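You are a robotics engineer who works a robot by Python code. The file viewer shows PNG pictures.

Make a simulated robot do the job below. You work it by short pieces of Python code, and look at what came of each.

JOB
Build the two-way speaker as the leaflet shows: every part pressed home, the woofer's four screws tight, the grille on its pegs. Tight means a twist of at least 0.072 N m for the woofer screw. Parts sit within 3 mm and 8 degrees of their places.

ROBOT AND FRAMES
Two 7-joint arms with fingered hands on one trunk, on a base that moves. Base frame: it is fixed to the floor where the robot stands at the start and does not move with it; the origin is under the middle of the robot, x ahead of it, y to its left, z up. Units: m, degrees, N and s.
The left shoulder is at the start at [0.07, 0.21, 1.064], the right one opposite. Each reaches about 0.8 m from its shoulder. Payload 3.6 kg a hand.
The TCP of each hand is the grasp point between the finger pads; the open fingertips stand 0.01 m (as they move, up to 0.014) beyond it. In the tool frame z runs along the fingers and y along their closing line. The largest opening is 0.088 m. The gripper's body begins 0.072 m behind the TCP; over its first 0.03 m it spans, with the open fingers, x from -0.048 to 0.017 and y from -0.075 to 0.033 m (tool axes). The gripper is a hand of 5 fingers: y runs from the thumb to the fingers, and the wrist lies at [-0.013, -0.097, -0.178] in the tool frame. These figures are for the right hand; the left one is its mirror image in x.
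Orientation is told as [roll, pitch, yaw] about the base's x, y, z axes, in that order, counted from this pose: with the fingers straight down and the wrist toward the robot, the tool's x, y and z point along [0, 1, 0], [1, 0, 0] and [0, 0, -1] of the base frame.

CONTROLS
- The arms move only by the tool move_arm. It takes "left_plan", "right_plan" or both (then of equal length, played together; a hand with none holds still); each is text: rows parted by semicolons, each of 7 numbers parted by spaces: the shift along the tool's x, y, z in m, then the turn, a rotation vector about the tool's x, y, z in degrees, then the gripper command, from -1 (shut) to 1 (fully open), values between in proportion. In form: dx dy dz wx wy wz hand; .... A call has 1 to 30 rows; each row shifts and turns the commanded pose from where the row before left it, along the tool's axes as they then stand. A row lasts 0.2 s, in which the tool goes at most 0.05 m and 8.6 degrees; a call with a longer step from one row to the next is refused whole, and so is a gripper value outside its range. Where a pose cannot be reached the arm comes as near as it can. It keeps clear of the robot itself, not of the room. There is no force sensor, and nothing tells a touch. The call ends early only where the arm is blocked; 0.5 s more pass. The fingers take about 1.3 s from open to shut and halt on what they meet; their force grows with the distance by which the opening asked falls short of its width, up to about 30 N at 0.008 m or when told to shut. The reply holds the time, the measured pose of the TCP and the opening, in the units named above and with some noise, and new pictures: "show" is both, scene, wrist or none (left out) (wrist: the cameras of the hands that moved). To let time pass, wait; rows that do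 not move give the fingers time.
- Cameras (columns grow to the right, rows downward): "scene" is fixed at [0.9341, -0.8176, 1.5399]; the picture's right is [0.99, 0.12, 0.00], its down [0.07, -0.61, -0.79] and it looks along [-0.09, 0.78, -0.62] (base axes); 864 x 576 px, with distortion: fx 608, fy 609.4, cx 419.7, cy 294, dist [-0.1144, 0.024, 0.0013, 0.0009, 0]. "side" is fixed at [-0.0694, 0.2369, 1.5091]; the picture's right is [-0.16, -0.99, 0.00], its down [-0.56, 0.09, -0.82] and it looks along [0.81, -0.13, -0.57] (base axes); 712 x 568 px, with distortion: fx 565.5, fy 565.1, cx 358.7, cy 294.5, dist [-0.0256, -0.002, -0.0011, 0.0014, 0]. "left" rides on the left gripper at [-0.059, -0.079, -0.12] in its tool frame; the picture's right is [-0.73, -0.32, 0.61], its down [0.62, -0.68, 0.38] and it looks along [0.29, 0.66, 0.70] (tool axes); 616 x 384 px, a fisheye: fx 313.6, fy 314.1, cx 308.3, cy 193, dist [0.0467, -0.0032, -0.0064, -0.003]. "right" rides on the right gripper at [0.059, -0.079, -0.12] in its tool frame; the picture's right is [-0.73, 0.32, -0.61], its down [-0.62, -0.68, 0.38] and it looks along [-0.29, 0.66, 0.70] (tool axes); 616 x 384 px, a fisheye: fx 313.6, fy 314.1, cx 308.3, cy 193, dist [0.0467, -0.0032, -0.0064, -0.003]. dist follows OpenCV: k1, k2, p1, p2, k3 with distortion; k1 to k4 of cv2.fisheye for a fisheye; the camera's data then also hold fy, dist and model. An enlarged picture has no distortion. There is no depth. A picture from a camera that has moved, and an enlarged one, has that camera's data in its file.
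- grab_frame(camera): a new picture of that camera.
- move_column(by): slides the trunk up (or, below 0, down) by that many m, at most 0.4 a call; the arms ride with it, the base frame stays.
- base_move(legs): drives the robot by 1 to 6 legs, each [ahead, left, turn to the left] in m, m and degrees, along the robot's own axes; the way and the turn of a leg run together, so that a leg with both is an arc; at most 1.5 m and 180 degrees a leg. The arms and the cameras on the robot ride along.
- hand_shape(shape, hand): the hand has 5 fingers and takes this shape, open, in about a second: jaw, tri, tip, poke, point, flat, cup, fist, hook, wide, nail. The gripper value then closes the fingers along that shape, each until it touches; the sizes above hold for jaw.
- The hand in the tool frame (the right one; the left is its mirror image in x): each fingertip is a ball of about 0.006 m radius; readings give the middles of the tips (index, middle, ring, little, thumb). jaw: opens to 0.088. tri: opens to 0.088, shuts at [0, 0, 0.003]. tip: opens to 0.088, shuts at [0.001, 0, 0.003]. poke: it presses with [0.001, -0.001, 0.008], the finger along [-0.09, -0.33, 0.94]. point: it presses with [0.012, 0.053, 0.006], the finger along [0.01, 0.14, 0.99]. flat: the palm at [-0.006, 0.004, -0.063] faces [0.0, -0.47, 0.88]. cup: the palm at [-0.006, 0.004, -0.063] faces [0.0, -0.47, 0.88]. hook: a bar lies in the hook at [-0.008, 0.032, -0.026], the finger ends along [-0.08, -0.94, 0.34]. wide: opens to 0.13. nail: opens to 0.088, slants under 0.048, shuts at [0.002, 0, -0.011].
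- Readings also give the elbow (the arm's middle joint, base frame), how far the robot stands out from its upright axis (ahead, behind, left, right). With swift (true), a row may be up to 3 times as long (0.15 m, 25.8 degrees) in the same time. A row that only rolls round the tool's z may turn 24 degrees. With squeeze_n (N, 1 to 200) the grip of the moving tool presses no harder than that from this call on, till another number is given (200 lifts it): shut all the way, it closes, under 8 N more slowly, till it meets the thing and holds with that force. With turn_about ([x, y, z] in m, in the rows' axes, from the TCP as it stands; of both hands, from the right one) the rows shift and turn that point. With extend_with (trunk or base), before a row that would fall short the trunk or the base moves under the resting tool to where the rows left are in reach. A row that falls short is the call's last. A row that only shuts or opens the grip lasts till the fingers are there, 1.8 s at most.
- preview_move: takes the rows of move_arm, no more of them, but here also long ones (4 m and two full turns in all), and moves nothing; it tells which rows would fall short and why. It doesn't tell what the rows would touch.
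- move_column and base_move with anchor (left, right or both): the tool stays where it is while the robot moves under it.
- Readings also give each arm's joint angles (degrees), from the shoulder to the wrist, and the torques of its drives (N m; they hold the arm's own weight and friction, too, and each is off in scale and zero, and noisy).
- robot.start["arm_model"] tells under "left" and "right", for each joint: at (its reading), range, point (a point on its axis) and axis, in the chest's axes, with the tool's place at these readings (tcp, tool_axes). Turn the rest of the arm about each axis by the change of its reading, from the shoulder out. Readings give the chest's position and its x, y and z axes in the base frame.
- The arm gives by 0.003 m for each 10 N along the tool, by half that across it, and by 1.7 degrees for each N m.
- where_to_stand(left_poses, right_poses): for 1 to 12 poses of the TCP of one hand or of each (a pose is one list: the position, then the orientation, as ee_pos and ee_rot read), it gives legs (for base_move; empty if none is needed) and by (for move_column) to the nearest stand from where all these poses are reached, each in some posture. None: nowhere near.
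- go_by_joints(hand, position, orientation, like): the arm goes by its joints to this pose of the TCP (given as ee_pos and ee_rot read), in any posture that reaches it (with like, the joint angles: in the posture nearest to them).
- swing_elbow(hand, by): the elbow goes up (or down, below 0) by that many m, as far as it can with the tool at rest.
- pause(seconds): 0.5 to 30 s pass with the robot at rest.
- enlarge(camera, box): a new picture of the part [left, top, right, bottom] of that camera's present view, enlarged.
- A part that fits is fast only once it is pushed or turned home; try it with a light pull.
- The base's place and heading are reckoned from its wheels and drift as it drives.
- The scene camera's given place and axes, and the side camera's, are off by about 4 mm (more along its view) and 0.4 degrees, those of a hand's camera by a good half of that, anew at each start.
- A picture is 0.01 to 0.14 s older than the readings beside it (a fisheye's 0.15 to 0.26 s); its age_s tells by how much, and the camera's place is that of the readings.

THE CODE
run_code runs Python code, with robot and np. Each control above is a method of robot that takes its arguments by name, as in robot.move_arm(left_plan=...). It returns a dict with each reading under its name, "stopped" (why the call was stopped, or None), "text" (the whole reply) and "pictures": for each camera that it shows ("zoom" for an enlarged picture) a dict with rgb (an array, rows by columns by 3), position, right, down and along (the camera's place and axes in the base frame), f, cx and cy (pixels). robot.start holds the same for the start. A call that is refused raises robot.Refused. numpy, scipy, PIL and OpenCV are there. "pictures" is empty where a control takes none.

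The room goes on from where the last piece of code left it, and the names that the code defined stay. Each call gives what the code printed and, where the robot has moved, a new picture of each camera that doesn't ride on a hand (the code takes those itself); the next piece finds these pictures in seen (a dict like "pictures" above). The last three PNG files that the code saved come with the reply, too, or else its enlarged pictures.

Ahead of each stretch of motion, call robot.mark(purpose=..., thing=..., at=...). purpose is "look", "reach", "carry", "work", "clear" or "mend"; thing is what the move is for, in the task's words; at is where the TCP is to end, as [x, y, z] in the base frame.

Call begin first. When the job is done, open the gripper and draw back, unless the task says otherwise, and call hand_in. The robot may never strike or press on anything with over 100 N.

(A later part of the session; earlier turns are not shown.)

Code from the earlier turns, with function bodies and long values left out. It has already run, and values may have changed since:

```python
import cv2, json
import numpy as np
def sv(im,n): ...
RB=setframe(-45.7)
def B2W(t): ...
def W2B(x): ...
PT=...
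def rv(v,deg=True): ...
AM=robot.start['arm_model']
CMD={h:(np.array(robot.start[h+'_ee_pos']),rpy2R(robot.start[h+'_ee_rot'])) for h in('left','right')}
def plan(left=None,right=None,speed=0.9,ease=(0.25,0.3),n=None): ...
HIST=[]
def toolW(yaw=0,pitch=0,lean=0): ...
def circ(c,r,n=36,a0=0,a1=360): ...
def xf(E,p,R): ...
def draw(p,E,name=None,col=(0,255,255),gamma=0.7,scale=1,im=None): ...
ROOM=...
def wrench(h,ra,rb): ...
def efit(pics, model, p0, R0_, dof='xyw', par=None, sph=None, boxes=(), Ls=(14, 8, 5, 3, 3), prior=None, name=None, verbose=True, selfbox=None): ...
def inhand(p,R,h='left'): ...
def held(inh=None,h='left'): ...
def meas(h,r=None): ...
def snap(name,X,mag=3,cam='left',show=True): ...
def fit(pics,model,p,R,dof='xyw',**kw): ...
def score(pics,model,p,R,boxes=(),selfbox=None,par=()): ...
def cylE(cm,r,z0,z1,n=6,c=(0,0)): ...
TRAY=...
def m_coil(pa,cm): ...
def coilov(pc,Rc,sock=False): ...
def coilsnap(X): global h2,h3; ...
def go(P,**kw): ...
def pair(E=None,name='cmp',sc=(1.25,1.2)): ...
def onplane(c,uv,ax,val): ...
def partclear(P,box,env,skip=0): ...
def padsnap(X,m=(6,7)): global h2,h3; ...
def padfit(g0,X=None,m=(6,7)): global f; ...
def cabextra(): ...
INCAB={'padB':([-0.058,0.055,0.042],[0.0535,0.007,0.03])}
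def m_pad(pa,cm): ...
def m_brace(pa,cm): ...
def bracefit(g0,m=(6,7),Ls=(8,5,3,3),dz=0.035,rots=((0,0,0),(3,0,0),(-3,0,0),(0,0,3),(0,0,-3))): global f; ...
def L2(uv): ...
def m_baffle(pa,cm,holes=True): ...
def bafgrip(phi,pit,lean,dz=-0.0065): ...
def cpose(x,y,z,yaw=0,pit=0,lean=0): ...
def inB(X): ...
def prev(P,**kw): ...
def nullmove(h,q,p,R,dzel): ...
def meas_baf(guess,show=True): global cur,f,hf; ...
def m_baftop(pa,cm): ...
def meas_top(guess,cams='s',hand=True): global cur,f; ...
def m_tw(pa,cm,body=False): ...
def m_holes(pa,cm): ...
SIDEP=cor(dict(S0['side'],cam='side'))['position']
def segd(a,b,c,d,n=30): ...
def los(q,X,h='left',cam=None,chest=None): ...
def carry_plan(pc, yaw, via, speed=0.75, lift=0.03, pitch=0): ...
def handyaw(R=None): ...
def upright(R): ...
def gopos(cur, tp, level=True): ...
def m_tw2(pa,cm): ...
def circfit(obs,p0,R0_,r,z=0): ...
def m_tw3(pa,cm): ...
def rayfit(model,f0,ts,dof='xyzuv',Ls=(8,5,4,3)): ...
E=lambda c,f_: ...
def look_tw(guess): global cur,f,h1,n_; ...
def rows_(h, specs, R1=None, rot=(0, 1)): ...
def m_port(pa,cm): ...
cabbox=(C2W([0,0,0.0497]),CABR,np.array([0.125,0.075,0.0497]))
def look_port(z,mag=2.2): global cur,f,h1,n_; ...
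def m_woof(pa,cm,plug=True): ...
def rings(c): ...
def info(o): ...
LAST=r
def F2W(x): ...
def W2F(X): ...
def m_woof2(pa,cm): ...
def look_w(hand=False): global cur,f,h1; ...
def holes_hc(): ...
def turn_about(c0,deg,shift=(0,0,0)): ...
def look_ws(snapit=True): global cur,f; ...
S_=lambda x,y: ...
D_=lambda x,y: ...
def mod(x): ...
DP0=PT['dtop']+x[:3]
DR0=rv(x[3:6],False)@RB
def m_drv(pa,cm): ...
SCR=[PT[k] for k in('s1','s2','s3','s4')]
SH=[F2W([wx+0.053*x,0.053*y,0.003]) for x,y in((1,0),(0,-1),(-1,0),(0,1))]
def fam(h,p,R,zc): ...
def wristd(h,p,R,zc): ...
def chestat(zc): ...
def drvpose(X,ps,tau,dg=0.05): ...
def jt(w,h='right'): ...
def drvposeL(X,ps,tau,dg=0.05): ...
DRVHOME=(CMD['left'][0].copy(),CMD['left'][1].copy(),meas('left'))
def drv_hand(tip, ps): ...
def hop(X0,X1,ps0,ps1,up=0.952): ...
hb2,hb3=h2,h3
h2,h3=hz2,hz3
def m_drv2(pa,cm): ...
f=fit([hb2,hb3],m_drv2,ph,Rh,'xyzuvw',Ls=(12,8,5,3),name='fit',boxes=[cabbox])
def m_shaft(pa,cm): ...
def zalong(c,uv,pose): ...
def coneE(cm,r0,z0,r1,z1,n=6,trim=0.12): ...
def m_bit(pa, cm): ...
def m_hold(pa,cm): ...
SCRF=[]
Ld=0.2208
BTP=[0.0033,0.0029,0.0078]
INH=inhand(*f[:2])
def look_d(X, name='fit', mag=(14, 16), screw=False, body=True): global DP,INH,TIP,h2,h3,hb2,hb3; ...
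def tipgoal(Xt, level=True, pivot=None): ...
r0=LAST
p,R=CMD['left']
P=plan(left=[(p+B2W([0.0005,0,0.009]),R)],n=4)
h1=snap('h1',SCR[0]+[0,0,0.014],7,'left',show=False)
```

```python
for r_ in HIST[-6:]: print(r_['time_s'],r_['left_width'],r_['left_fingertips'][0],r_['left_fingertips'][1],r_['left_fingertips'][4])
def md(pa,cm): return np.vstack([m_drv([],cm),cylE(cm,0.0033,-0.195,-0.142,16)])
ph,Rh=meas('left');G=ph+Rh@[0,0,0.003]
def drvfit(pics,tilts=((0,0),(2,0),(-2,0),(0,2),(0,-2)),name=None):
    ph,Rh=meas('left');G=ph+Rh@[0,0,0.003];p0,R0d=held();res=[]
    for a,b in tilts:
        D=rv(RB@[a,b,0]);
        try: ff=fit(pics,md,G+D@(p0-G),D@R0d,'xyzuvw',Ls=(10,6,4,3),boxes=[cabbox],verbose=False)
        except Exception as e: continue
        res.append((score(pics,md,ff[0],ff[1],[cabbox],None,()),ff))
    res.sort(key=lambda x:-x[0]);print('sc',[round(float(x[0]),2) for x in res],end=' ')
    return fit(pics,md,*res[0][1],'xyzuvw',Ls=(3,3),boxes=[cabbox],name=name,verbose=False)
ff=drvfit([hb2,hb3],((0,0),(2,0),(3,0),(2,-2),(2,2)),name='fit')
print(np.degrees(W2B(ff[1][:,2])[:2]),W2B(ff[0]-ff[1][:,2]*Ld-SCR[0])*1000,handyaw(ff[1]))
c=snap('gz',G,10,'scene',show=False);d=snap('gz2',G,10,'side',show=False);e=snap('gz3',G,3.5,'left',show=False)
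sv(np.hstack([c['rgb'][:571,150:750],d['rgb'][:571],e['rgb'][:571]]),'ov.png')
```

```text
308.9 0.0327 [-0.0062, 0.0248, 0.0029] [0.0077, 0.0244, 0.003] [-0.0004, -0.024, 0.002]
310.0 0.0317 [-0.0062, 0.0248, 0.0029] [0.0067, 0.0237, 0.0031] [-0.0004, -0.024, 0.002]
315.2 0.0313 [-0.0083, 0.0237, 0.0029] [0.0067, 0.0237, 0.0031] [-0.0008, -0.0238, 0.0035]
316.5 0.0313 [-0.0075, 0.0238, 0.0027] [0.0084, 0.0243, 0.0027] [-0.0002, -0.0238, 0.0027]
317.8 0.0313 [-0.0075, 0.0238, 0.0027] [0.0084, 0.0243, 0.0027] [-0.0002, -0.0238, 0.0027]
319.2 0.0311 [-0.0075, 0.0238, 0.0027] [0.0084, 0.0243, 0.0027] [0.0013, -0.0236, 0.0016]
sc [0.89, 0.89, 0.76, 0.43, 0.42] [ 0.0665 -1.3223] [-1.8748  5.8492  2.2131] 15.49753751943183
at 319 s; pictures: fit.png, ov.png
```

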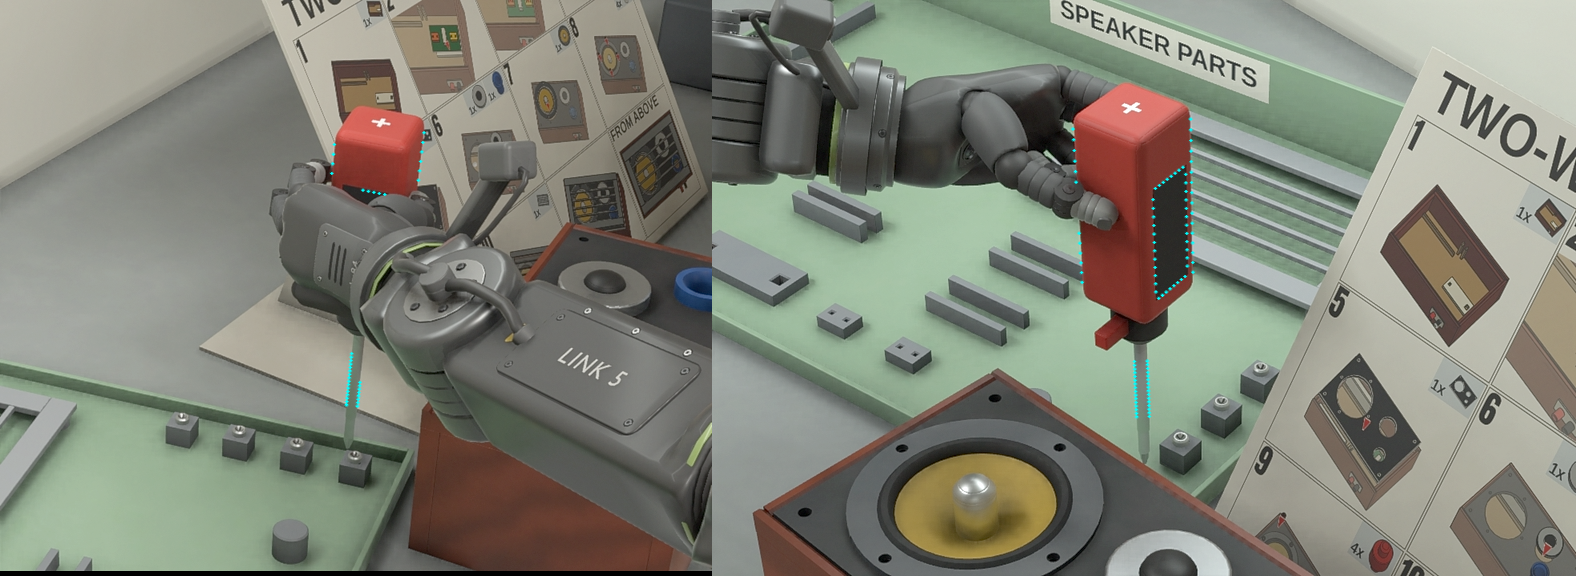

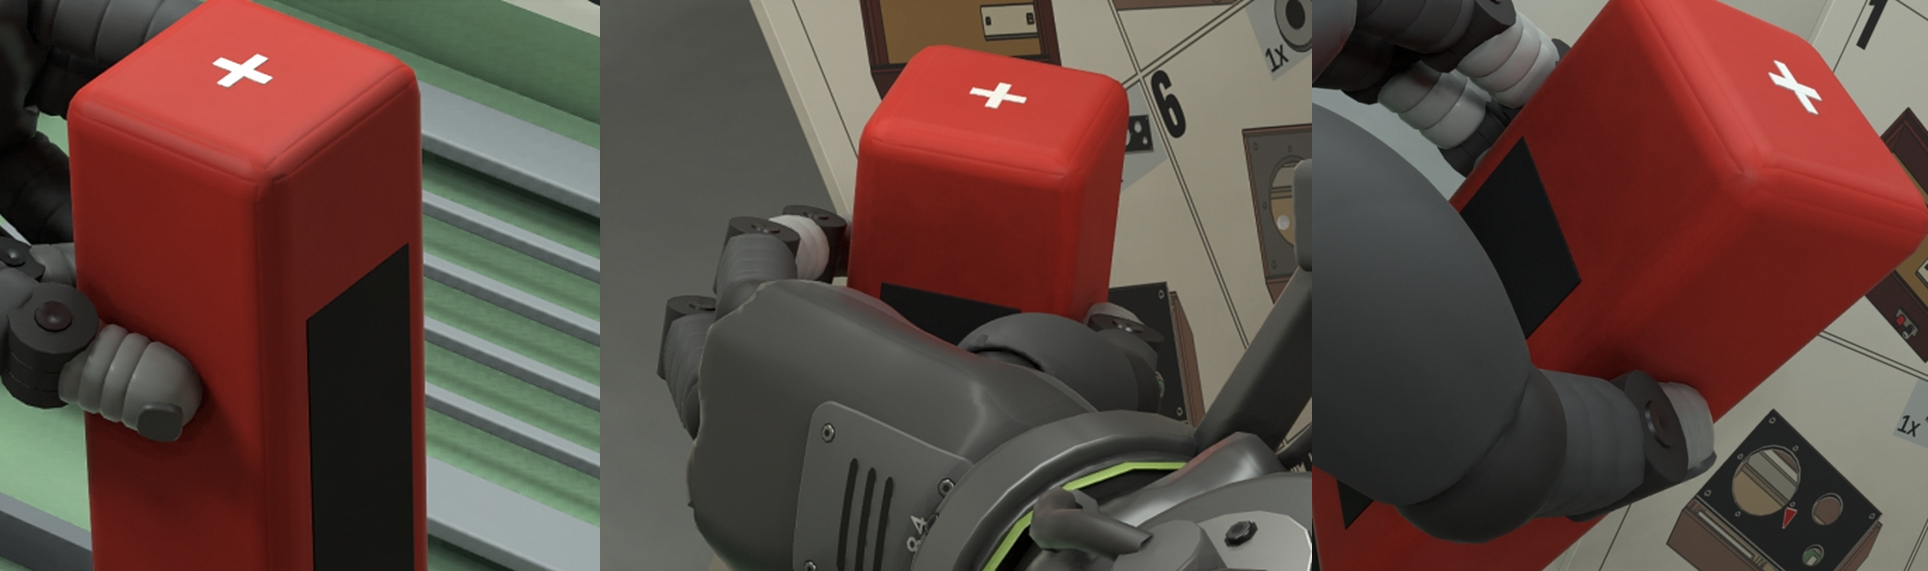

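```python
def look_d(X,name='fit',mag=(14,16),screw=False,tilts=((0,0),(2,0),(-2,0),(0,2),(0,-2))):
    global DP,TIP,h2,h3,INH,hb2,hb3
    ph,Rh=held()
    padsnap(ph-[0,0,0.11],(3.3,3.3));hb2,hb3=h2,h3
    ph,Rh=drvfit([hb2,hb3],tilts)
    t0=ph-Rh[:,2]*Ld
    padsnap(t0+[0,0,0.012 if not screw else 0.006],mag)
    def mb(pa,cm):
        rs,rb,hc=BTP;return np.vstack([cylE(cm,rs,0.025,0.05,14),cylE(cm,rb,hc+0.001,0.021,10)])
    ft=efit([h2,h3],mb,t0,Rh,'xy',sph=None,boxes=[cabbox],Ls=(8,5,3,3),verbose=False)
    TIP=ft[0];DP=(TIP+Rh[:,2]*Ld,Rh);INH=inhand(*DP)
    tl=W2B(Rh[:,2]);print('tip-target mm',np.round(W2B(TIP-X)*1000,2),'(zoom corr',np.round(W2B(TIP-t0)*1000,2),') lean deg',np.round(np.degrees(tl[:2]),2),'yaw %.1f'%(handyaw(Rh)))
    Ef=lambda c:np.vstack([xf(m_bit([],(c['position']-TIP)@Rh),TIP,Rh),xf(circ((0,0,0),0.0028,16),np.array(X),RB)])
    a=draw(h2,Ef(h2),scale=1.25);b=draw(h3,Ef(h3),scale=1.2);H=min(a.shape[0],b.shape[0]);sv(np.hstack([a[:H],b[:H]]),name+'.png')
INH=inhand(*ff);look_d(SCR[0])
robot.mark(purpose='mend',thing='first screw did not come with the bit',at=[float(x) for x in SCR[0]+[0,0,0.175]])
S1=SCR[0]+B2W([-0.0002,0.0005,0])
a=tipgoal(S1+[0,0,0.004],level=False)
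r=go(plan(left=[a],n=4),squeeze_n=15);look_d(S1)
```

```text
sc [0.91, 0.91, 0.91, 0.88, 0.69] tip-target mm [-1.5   5.75  2.28] (zoom corr [ 0.35 -0.09  0.  ] ) lean deg [ 0.09 -1.35] yaw 15.6
left B [0.6005 0.565  1.0254] err mm [-0.8  2.4 -1.8] rot err [0.05 0.15 0.25] w 0.0324 q [-28.6, 31.3, 1.7, 105.8, -31.4, 8.0, 140.3] elbow [0.33 0.18 1.15]
t 320.3 chest z 1.3916 stopped None
sc [0.88, 0.88, 0.88, 0.72, 0.72] tip-target mm [ 2.74 -3.26  4.99] (zoom corr [0.22 0.01 0.  ] ) lean deg [-0.78 -0.1 ] yaw 15.4
at 320 s; pictures: scene, side, fit.png
```

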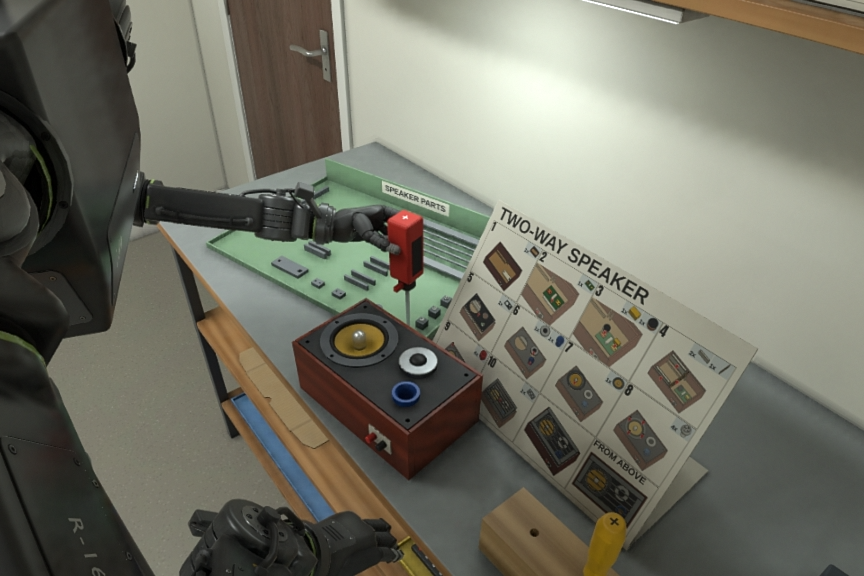

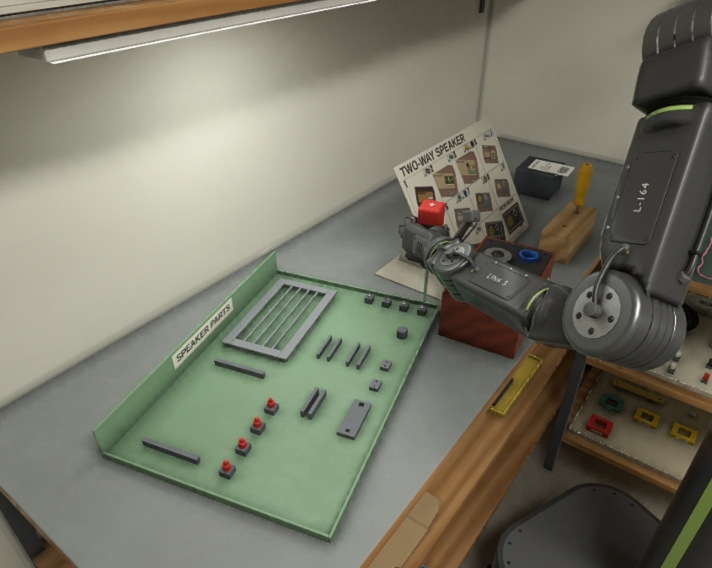

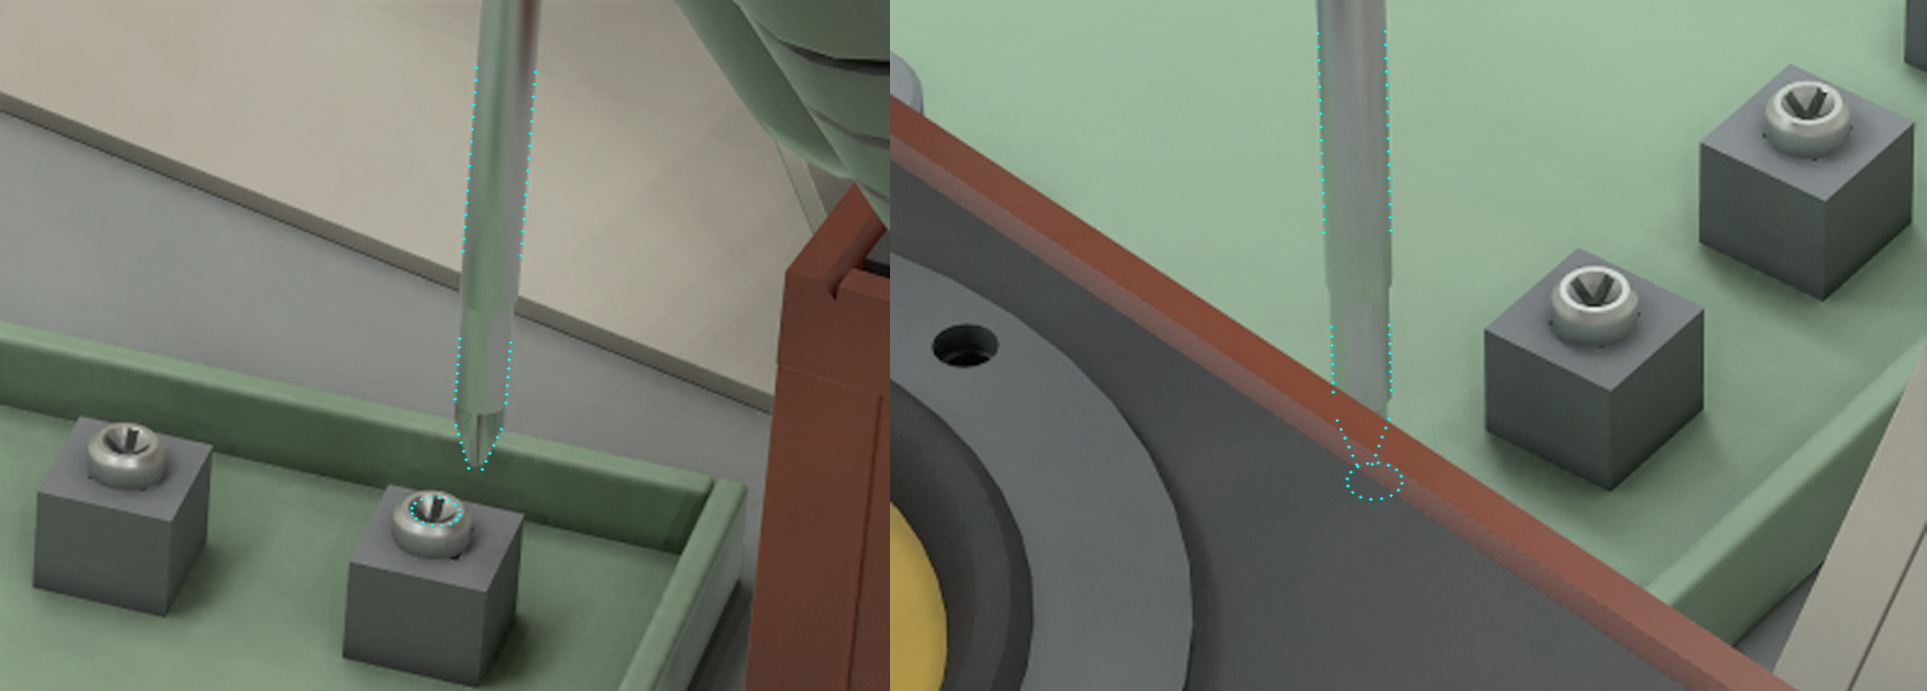

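```python
S1=SCR[0]+B2W([-0.0004,0.0006,0])
a=tipgoal(S1+B2W([0.0003,-0.0003,0.002]),level=False)
r=go(plan(left=[a],n=3));look_d(S1)
d=W2B(TIP-S1)
if np.hypot(d[0],d[1])<0.0015:
    r0=LAST
    a=tipgoal(S1+B2W([-0.0004,-0.0002,-0.0042]),level=False)
    r=go(plan(left=[a],n=4));print(wrench('left',r0,LAST));look_d(S1,name='fit2')
```

```text
left B [0.5977 0.5684 1.0219] err mm [-1.   2.7 -2.3] rot err [0.03 0.15 0.23] w 0.033 q [-28.1, 31.3, 1.9, 104.8, -31.2, 8.8, 140.2] elbow [0.33 0.18 1.15]
t 321.2 chest z 1.3916 stopped None
sc [0.8, 0.8, 0.8, 0.8, 0.78] tip-target mm [ 1.05 -2.19  3.18] (zoom corr [ 0.35 -0.05  0.  ] ) lean deg [-0.63  0.07] yaw 14.9
at 321 s; pictures: scene, side, fit.png
```

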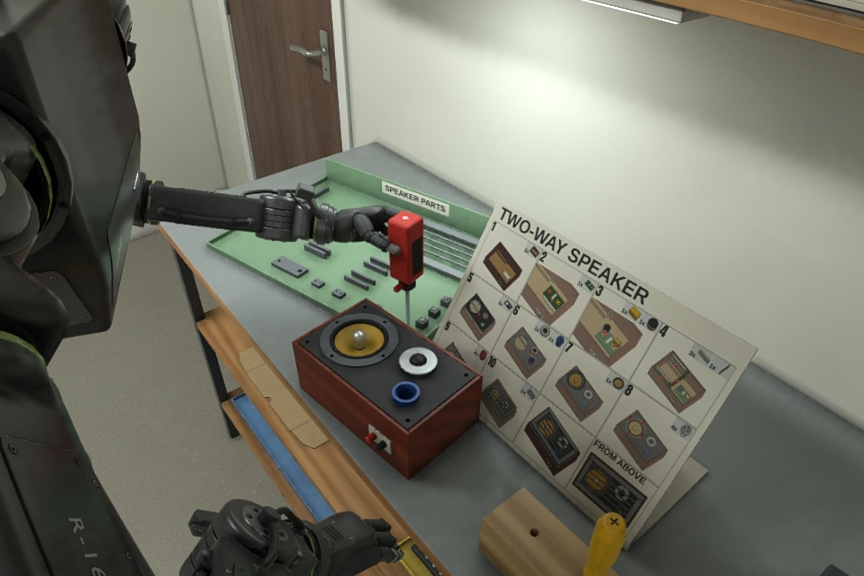

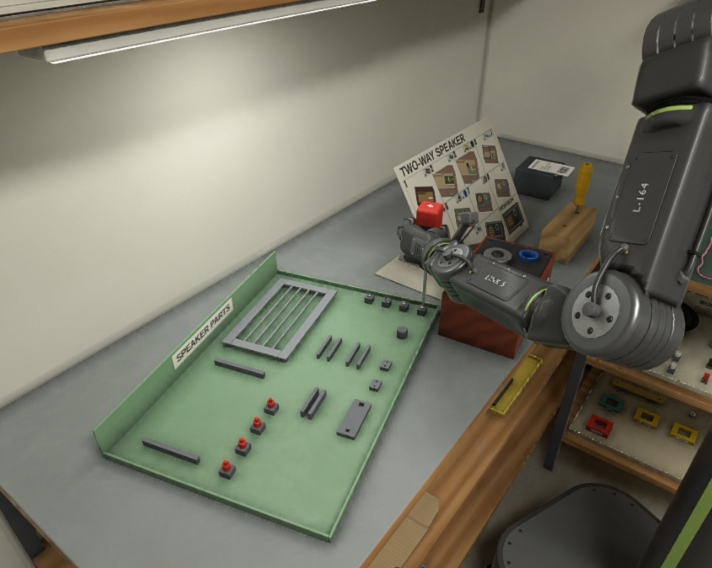

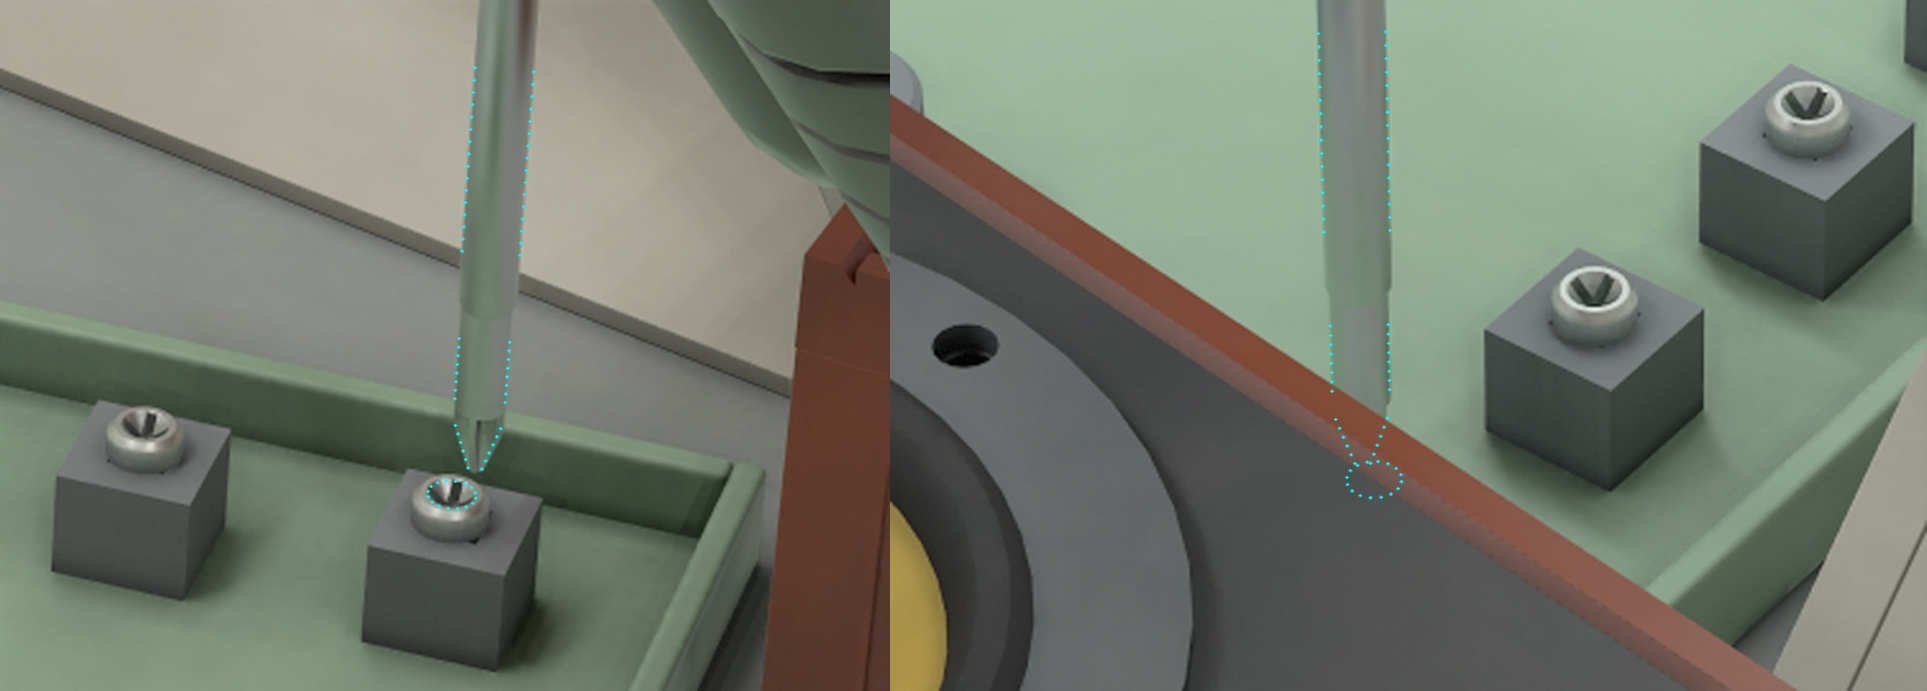

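```python
r0=LAST
a=tipgoal(S1+B2W([0.0,0.0,0.0012]),level=False);b=(a[0]+[0,0,-0.0054],a[1])
r=go(plan(left=[a,b],n=6));print(wrench('left',r0,LAST));look_d(S1)
```

```text
left B [0.5965 0.571  1.016 ] err mm [-1.2  3.1 -0.8] rot err [0.06 0.11 0.23] w 0.0333 q [-27.1, 30.6, 1.8, 102.7, -31.1, 10.2, 139.6] elbow [0.33 0.18 1.14]
t 322.5 chest z 1.3916 stopped None
(array([ 0.0911,  1.0224, -0.9664]), array([-0.194 ,  0.0851, -0.2423]))
sc [0.84, 0.83, 0.83, 0.83, 0.83] tip-target mm [-0.12  0.43 -3.62] (zoom corr [0.23 0.06 0.  ] ) lean deg [-0.75  0.33] yaw 15.0
at 322 s; pictures: scene, side, fit.png
```

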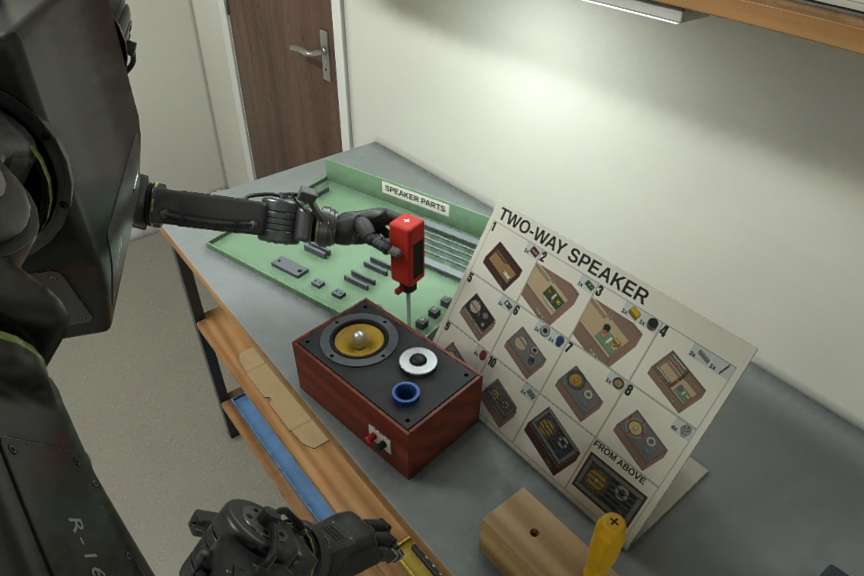

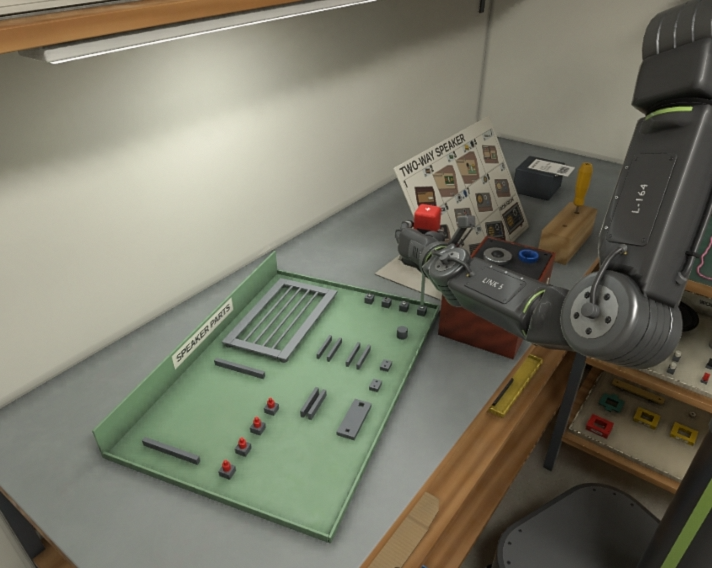

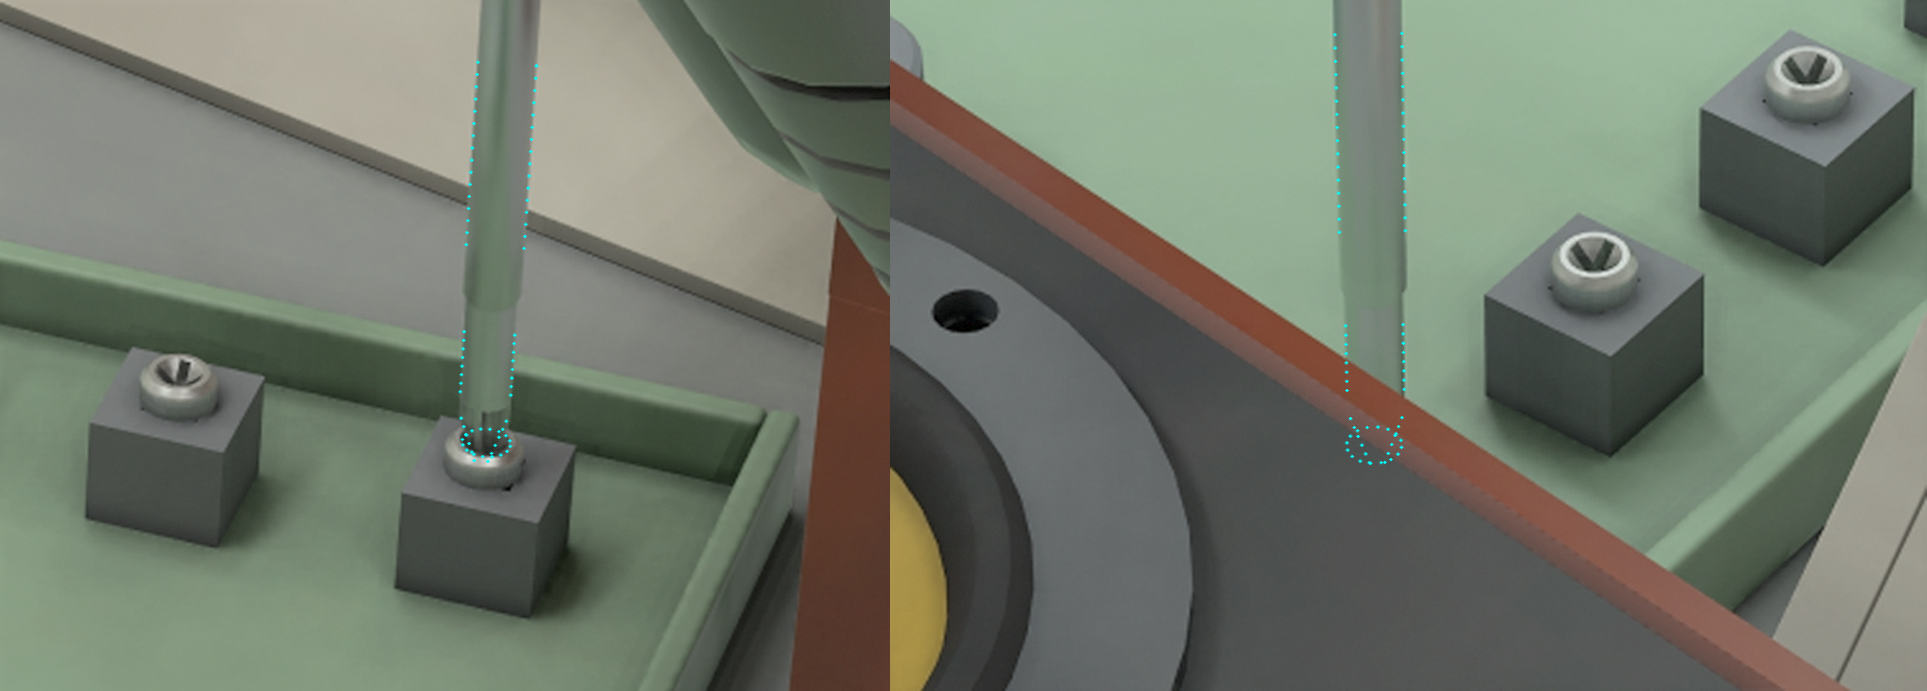

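```python
import inspect
pc,Rc=CMD['left']
robot.mark(purpose='carry',thing='woofer screw (on the driver bit)',at=(pc+[0,0,0.008]).round(4).tolist())
P=plan(left=[(pc+[0,0,0.008],Rc)],n=4)
r=go(P)
look_d(S1,screw=True)
```

```text
left B [0.5958 0.5712 1.0232] err mm [-1.8  3.3 -1.7] rot err [0.03 0.17 0.28] w 0.0333 q [-27.7, 31.6, 1.8, 104.3, -30.6, 8.9, 140.0] elbow [0.33 0.18 1.14]
t 323.7 chest z 1.3916 stopped None
sc [0.89, 0.88, 0.88, 0.88, 0.88] tip-target mm [-0.47  0.11  2.68] (zoom corr [0.24 0.   0.  ] ) lean deg [-0.78  0.33] yaw 15.3
at 324 s; pictures: scene, side, fit.png
```

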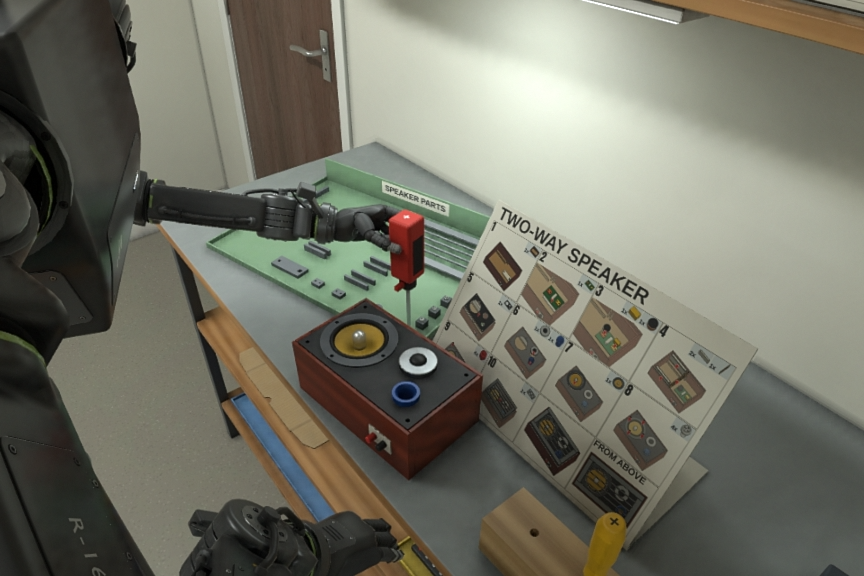

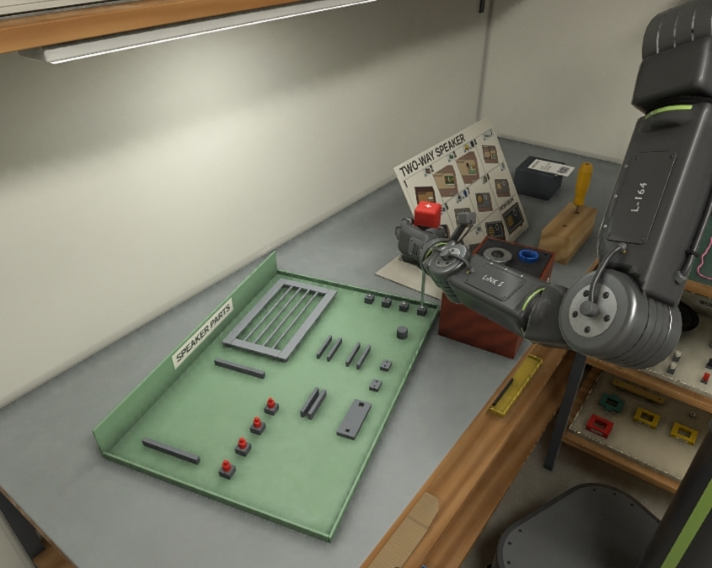

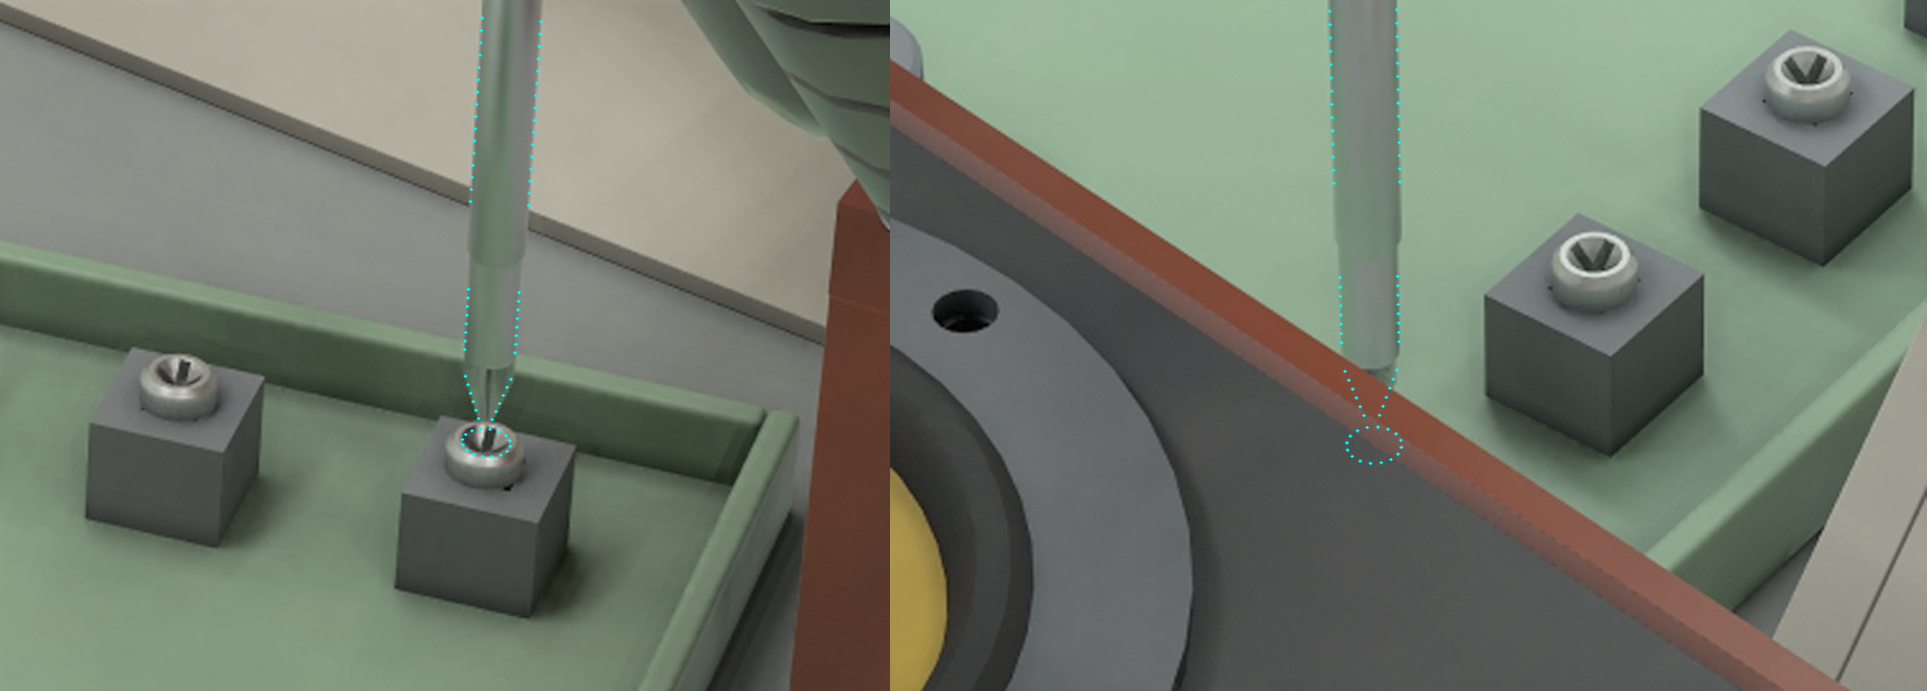

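```python
from PIL import Image
def enl(cam,box,name=None):
    r=robot.enlarge(camera=cam,box=box);z=r['pictures']['zoom']
    if name: Image.fromarray(z['rgb']).save(name)
    return z
a=enl('scene',[340,200,480,310],'a.png')
b=enl('scene',[570,380,700,480],'b.png')
c=enl('side',[505,140,625,270],'c.png')
print(a['rgb'].shape,b['rgb'].shape,c['rgb'].shape)
```

```text
(576, 864, 3) (576, 864, 3) (571, 712, 3)
at 324 s; pictures: a.png, b.png, c.png
```

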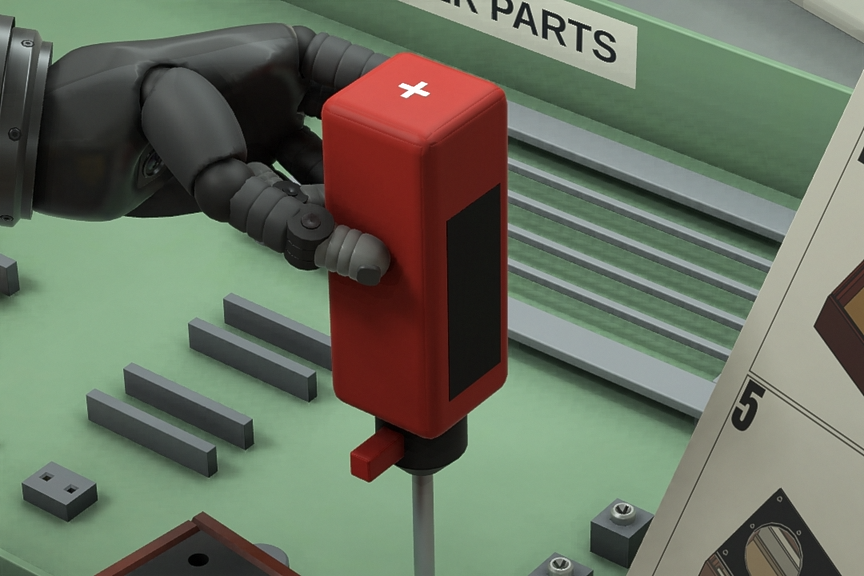

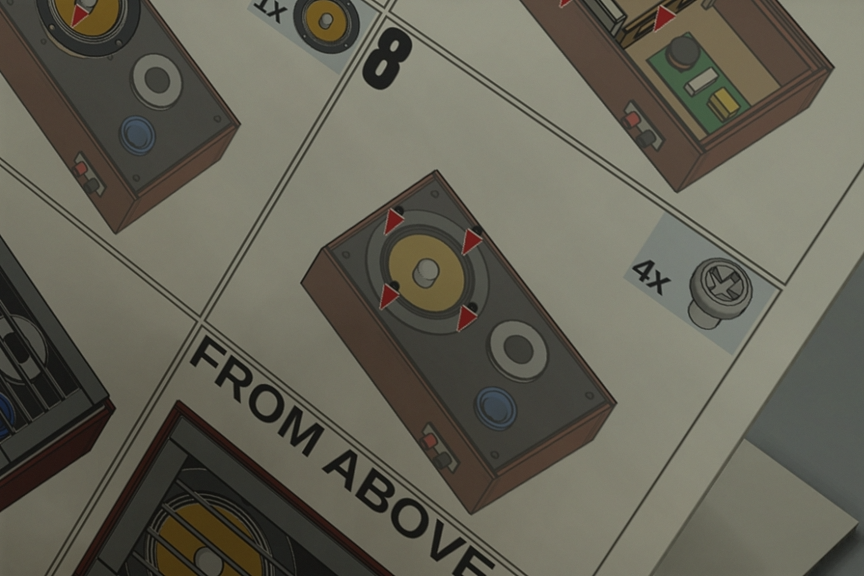

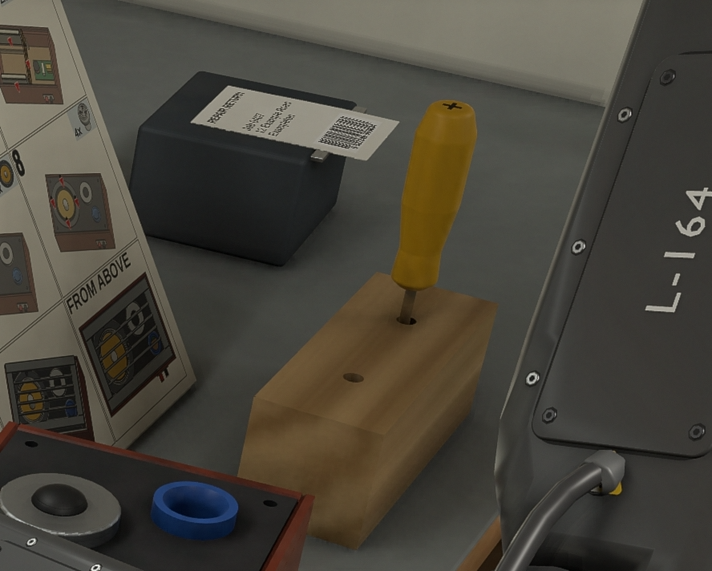

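```python
print(W2B(DP0),handyaw(DR0),W2B(PT['dhole']))
print(W2B(DRVHOME[0]),np.round(DRVHOME[1],3)) if isinstance(DRVHOME,(tuple,list)) else print(DRVHOME)
print([k for k in ROOM] if isinstance(ROOM,dict) else ROOM)
print(list(TRAY) if isinstance(TRAY,dict) else TRAY)
print(list(INCAB) if isinstance(INCAB,dict) else INCAB)
```

```text
[1.0203 0.4346 1.0462] -0.5321010505417973 [1.0196 0.4364 0.8898]
[1.0176 0.4324 1.0044] [[-0.146  0.722  0.676]
 [ 0.165  0.692 -0.703]
 [-0.975  0.009 -0.22 ]]
['leaflet', 'wedge', 'wall', 'sign', 'shelf', 'driver', 'block', 'slider', 'yellow']
['port', 'tw', 'cap', 'woofer', 'trayfloor', 'pegs', 'back']
['padB', 'padF', 'brace', 'baffle', 'tweeter', 'portin', 'wooferin', 'plug']
at 324 s; pictures: none, as the robot has not moved
```

```python
print(LAST['right_joint angles'],LAST['chest position'])
print({k:(np.round(W2B(v[0]),3),v[2] if len(v)>2 else v[1]) for k,v in ROOM.items() if k in('yellow','block','driver')})
print([j['range'] for j in robot.start['arm_model']['right']['joints']] if 'joints' in robot.start['arm_model']['right'] else robot.start['arm_model']['right'].keys())
```

```text
[49.2, 64.2, -122.5, 130.2, -22.2, -48.2, 86.9] [0.5202, -0.4446, 1.3916]
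{'driver': (array([1.021, 0.435, 0.994]), array([0.021 , 0.021 , 0.0525])), 'block': (array([1.06 , 0.434, 0.855]), array([0.1  , 0.04 , 0.036])), 'yellow': (array([1.1  , 0.435, 0.96 ]), array([0.018, 0.018, 0.07 ]))}
dict_keys(['at', 'range', 'point', 'axis', 'slides', 'tcp', 'tool_axes'])
at 324 s; pictures: none, as the robot has not moved
```

```python
print('side',W2B(SIDEP),'scene',W2B(np.array([0.9341,-0.8176,1.5399])),'chest axes',[W2B(np.array(a)) for a in LAST['chest axes']])
print(AM['right']['range'])
GD=0.040
for zch in(1.39,1.35):
  for nm,X in [('block',DP0-[0,0,GD]),('blockup',DP0+[0,0,0.13-GD])]+[('h%d'%i,SH[i]+[0,0,0.004+Ld-GD]) for i in range(4)]:
    s=''
    for yaw in(0,30,60,90,120):
        F=fam('right',X,toolW(yaw),zch)
        if F:
            b=max(F,key=lambda x:x[0]);s+=f" | {yaw}: m{b[0]:.0f} el{b[2][2]:.2f}"
        else: s+=f" | {yaw}: -"
    print(zch,nm,s)
```

```text
side [-0.2221  0.1228  1.5093] scene [1.2375 0.0975 1.5399] chest axes [array([ 0.3939,  0.9191, -0.0013]), array([-0.9192,  0.394 , -0.0002]), array([0.0004, 0.0013, 1.    ])]
[[-66.0, 170.0], [-23.0, 147.0], [-147.0, 147.0], [2.0, 144.0], [-164.0, 164.0], [-81.0, 81.0], [-172.0, 172.0]]
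1.39 block  | 0: m32 el1.32 | 30: m41 el1.28 | 60: m42 el1.32 | 90: m26 el1.35 | 120: m5 el1.32
1.39 blockup  | 0: m20 el1.43 | 30: m29 el1.34 | 60: m33 el1.39 | 90: m18 el1.41 | 120: -
1.39 h0  | 0: m13 el1.46 | 30: m27 el1.39 | 60: m34 el1.35 | 90: m31 el1.35 | 120: m21 el1.39
1.39 h1  | 0: m4 el1.43 | 30: m19 el1.40 | 60: m29 el1.35 | 90: m27 el1.37 | 120: m22 el1.35
1.39 h2  | 0: - | 30: m12 el1.34 | 60: m18 el1.29 | 90: m16 el1.33 | 120: m8 el1.30
1.39 h3  | 0: m7 el1.40 | 30: m19 el1.32 | 60: m22 el1.28 | 90: m15 el1.37 | 120: m7 el1.34
1.35 block  | 0: m28 el1.32 | 30: m36 el1.25 | 60: m39 el1.31 | 90: m25 el1.33 | 120: m11 el1.35
1.35 blockup  | 0: m19 el1.41 | 30: m28 el1.33 | 60: m31 el1.39 | 90: m15 el1.39 | 120: -
1.35 h0  | 0: m14 el1.46 | 30: m27 el1.38 | 60: m35 el1.33 | 90: m32 el1.33 | 120: m21 el1.37
1.35 h1  | 0: m6 el1.43 | 30: m19 el1.40 | 60: m26 el1.38 | 90: m28 el1.35 | 120: m22 el1.33
1.35 h2  | 0: - | 30: m12 el1.33 | 60: m18 el1.27 | 90: m16 el1.30 | 120: m8 el1.31
1.35 h3  | 0: - | 30: m18 el1.34 | 60: m22 el1.29 | 90: m17 el1.35 | 120: m8 el1.32
at 324 s; pictures: none, as the robot has not moved
```

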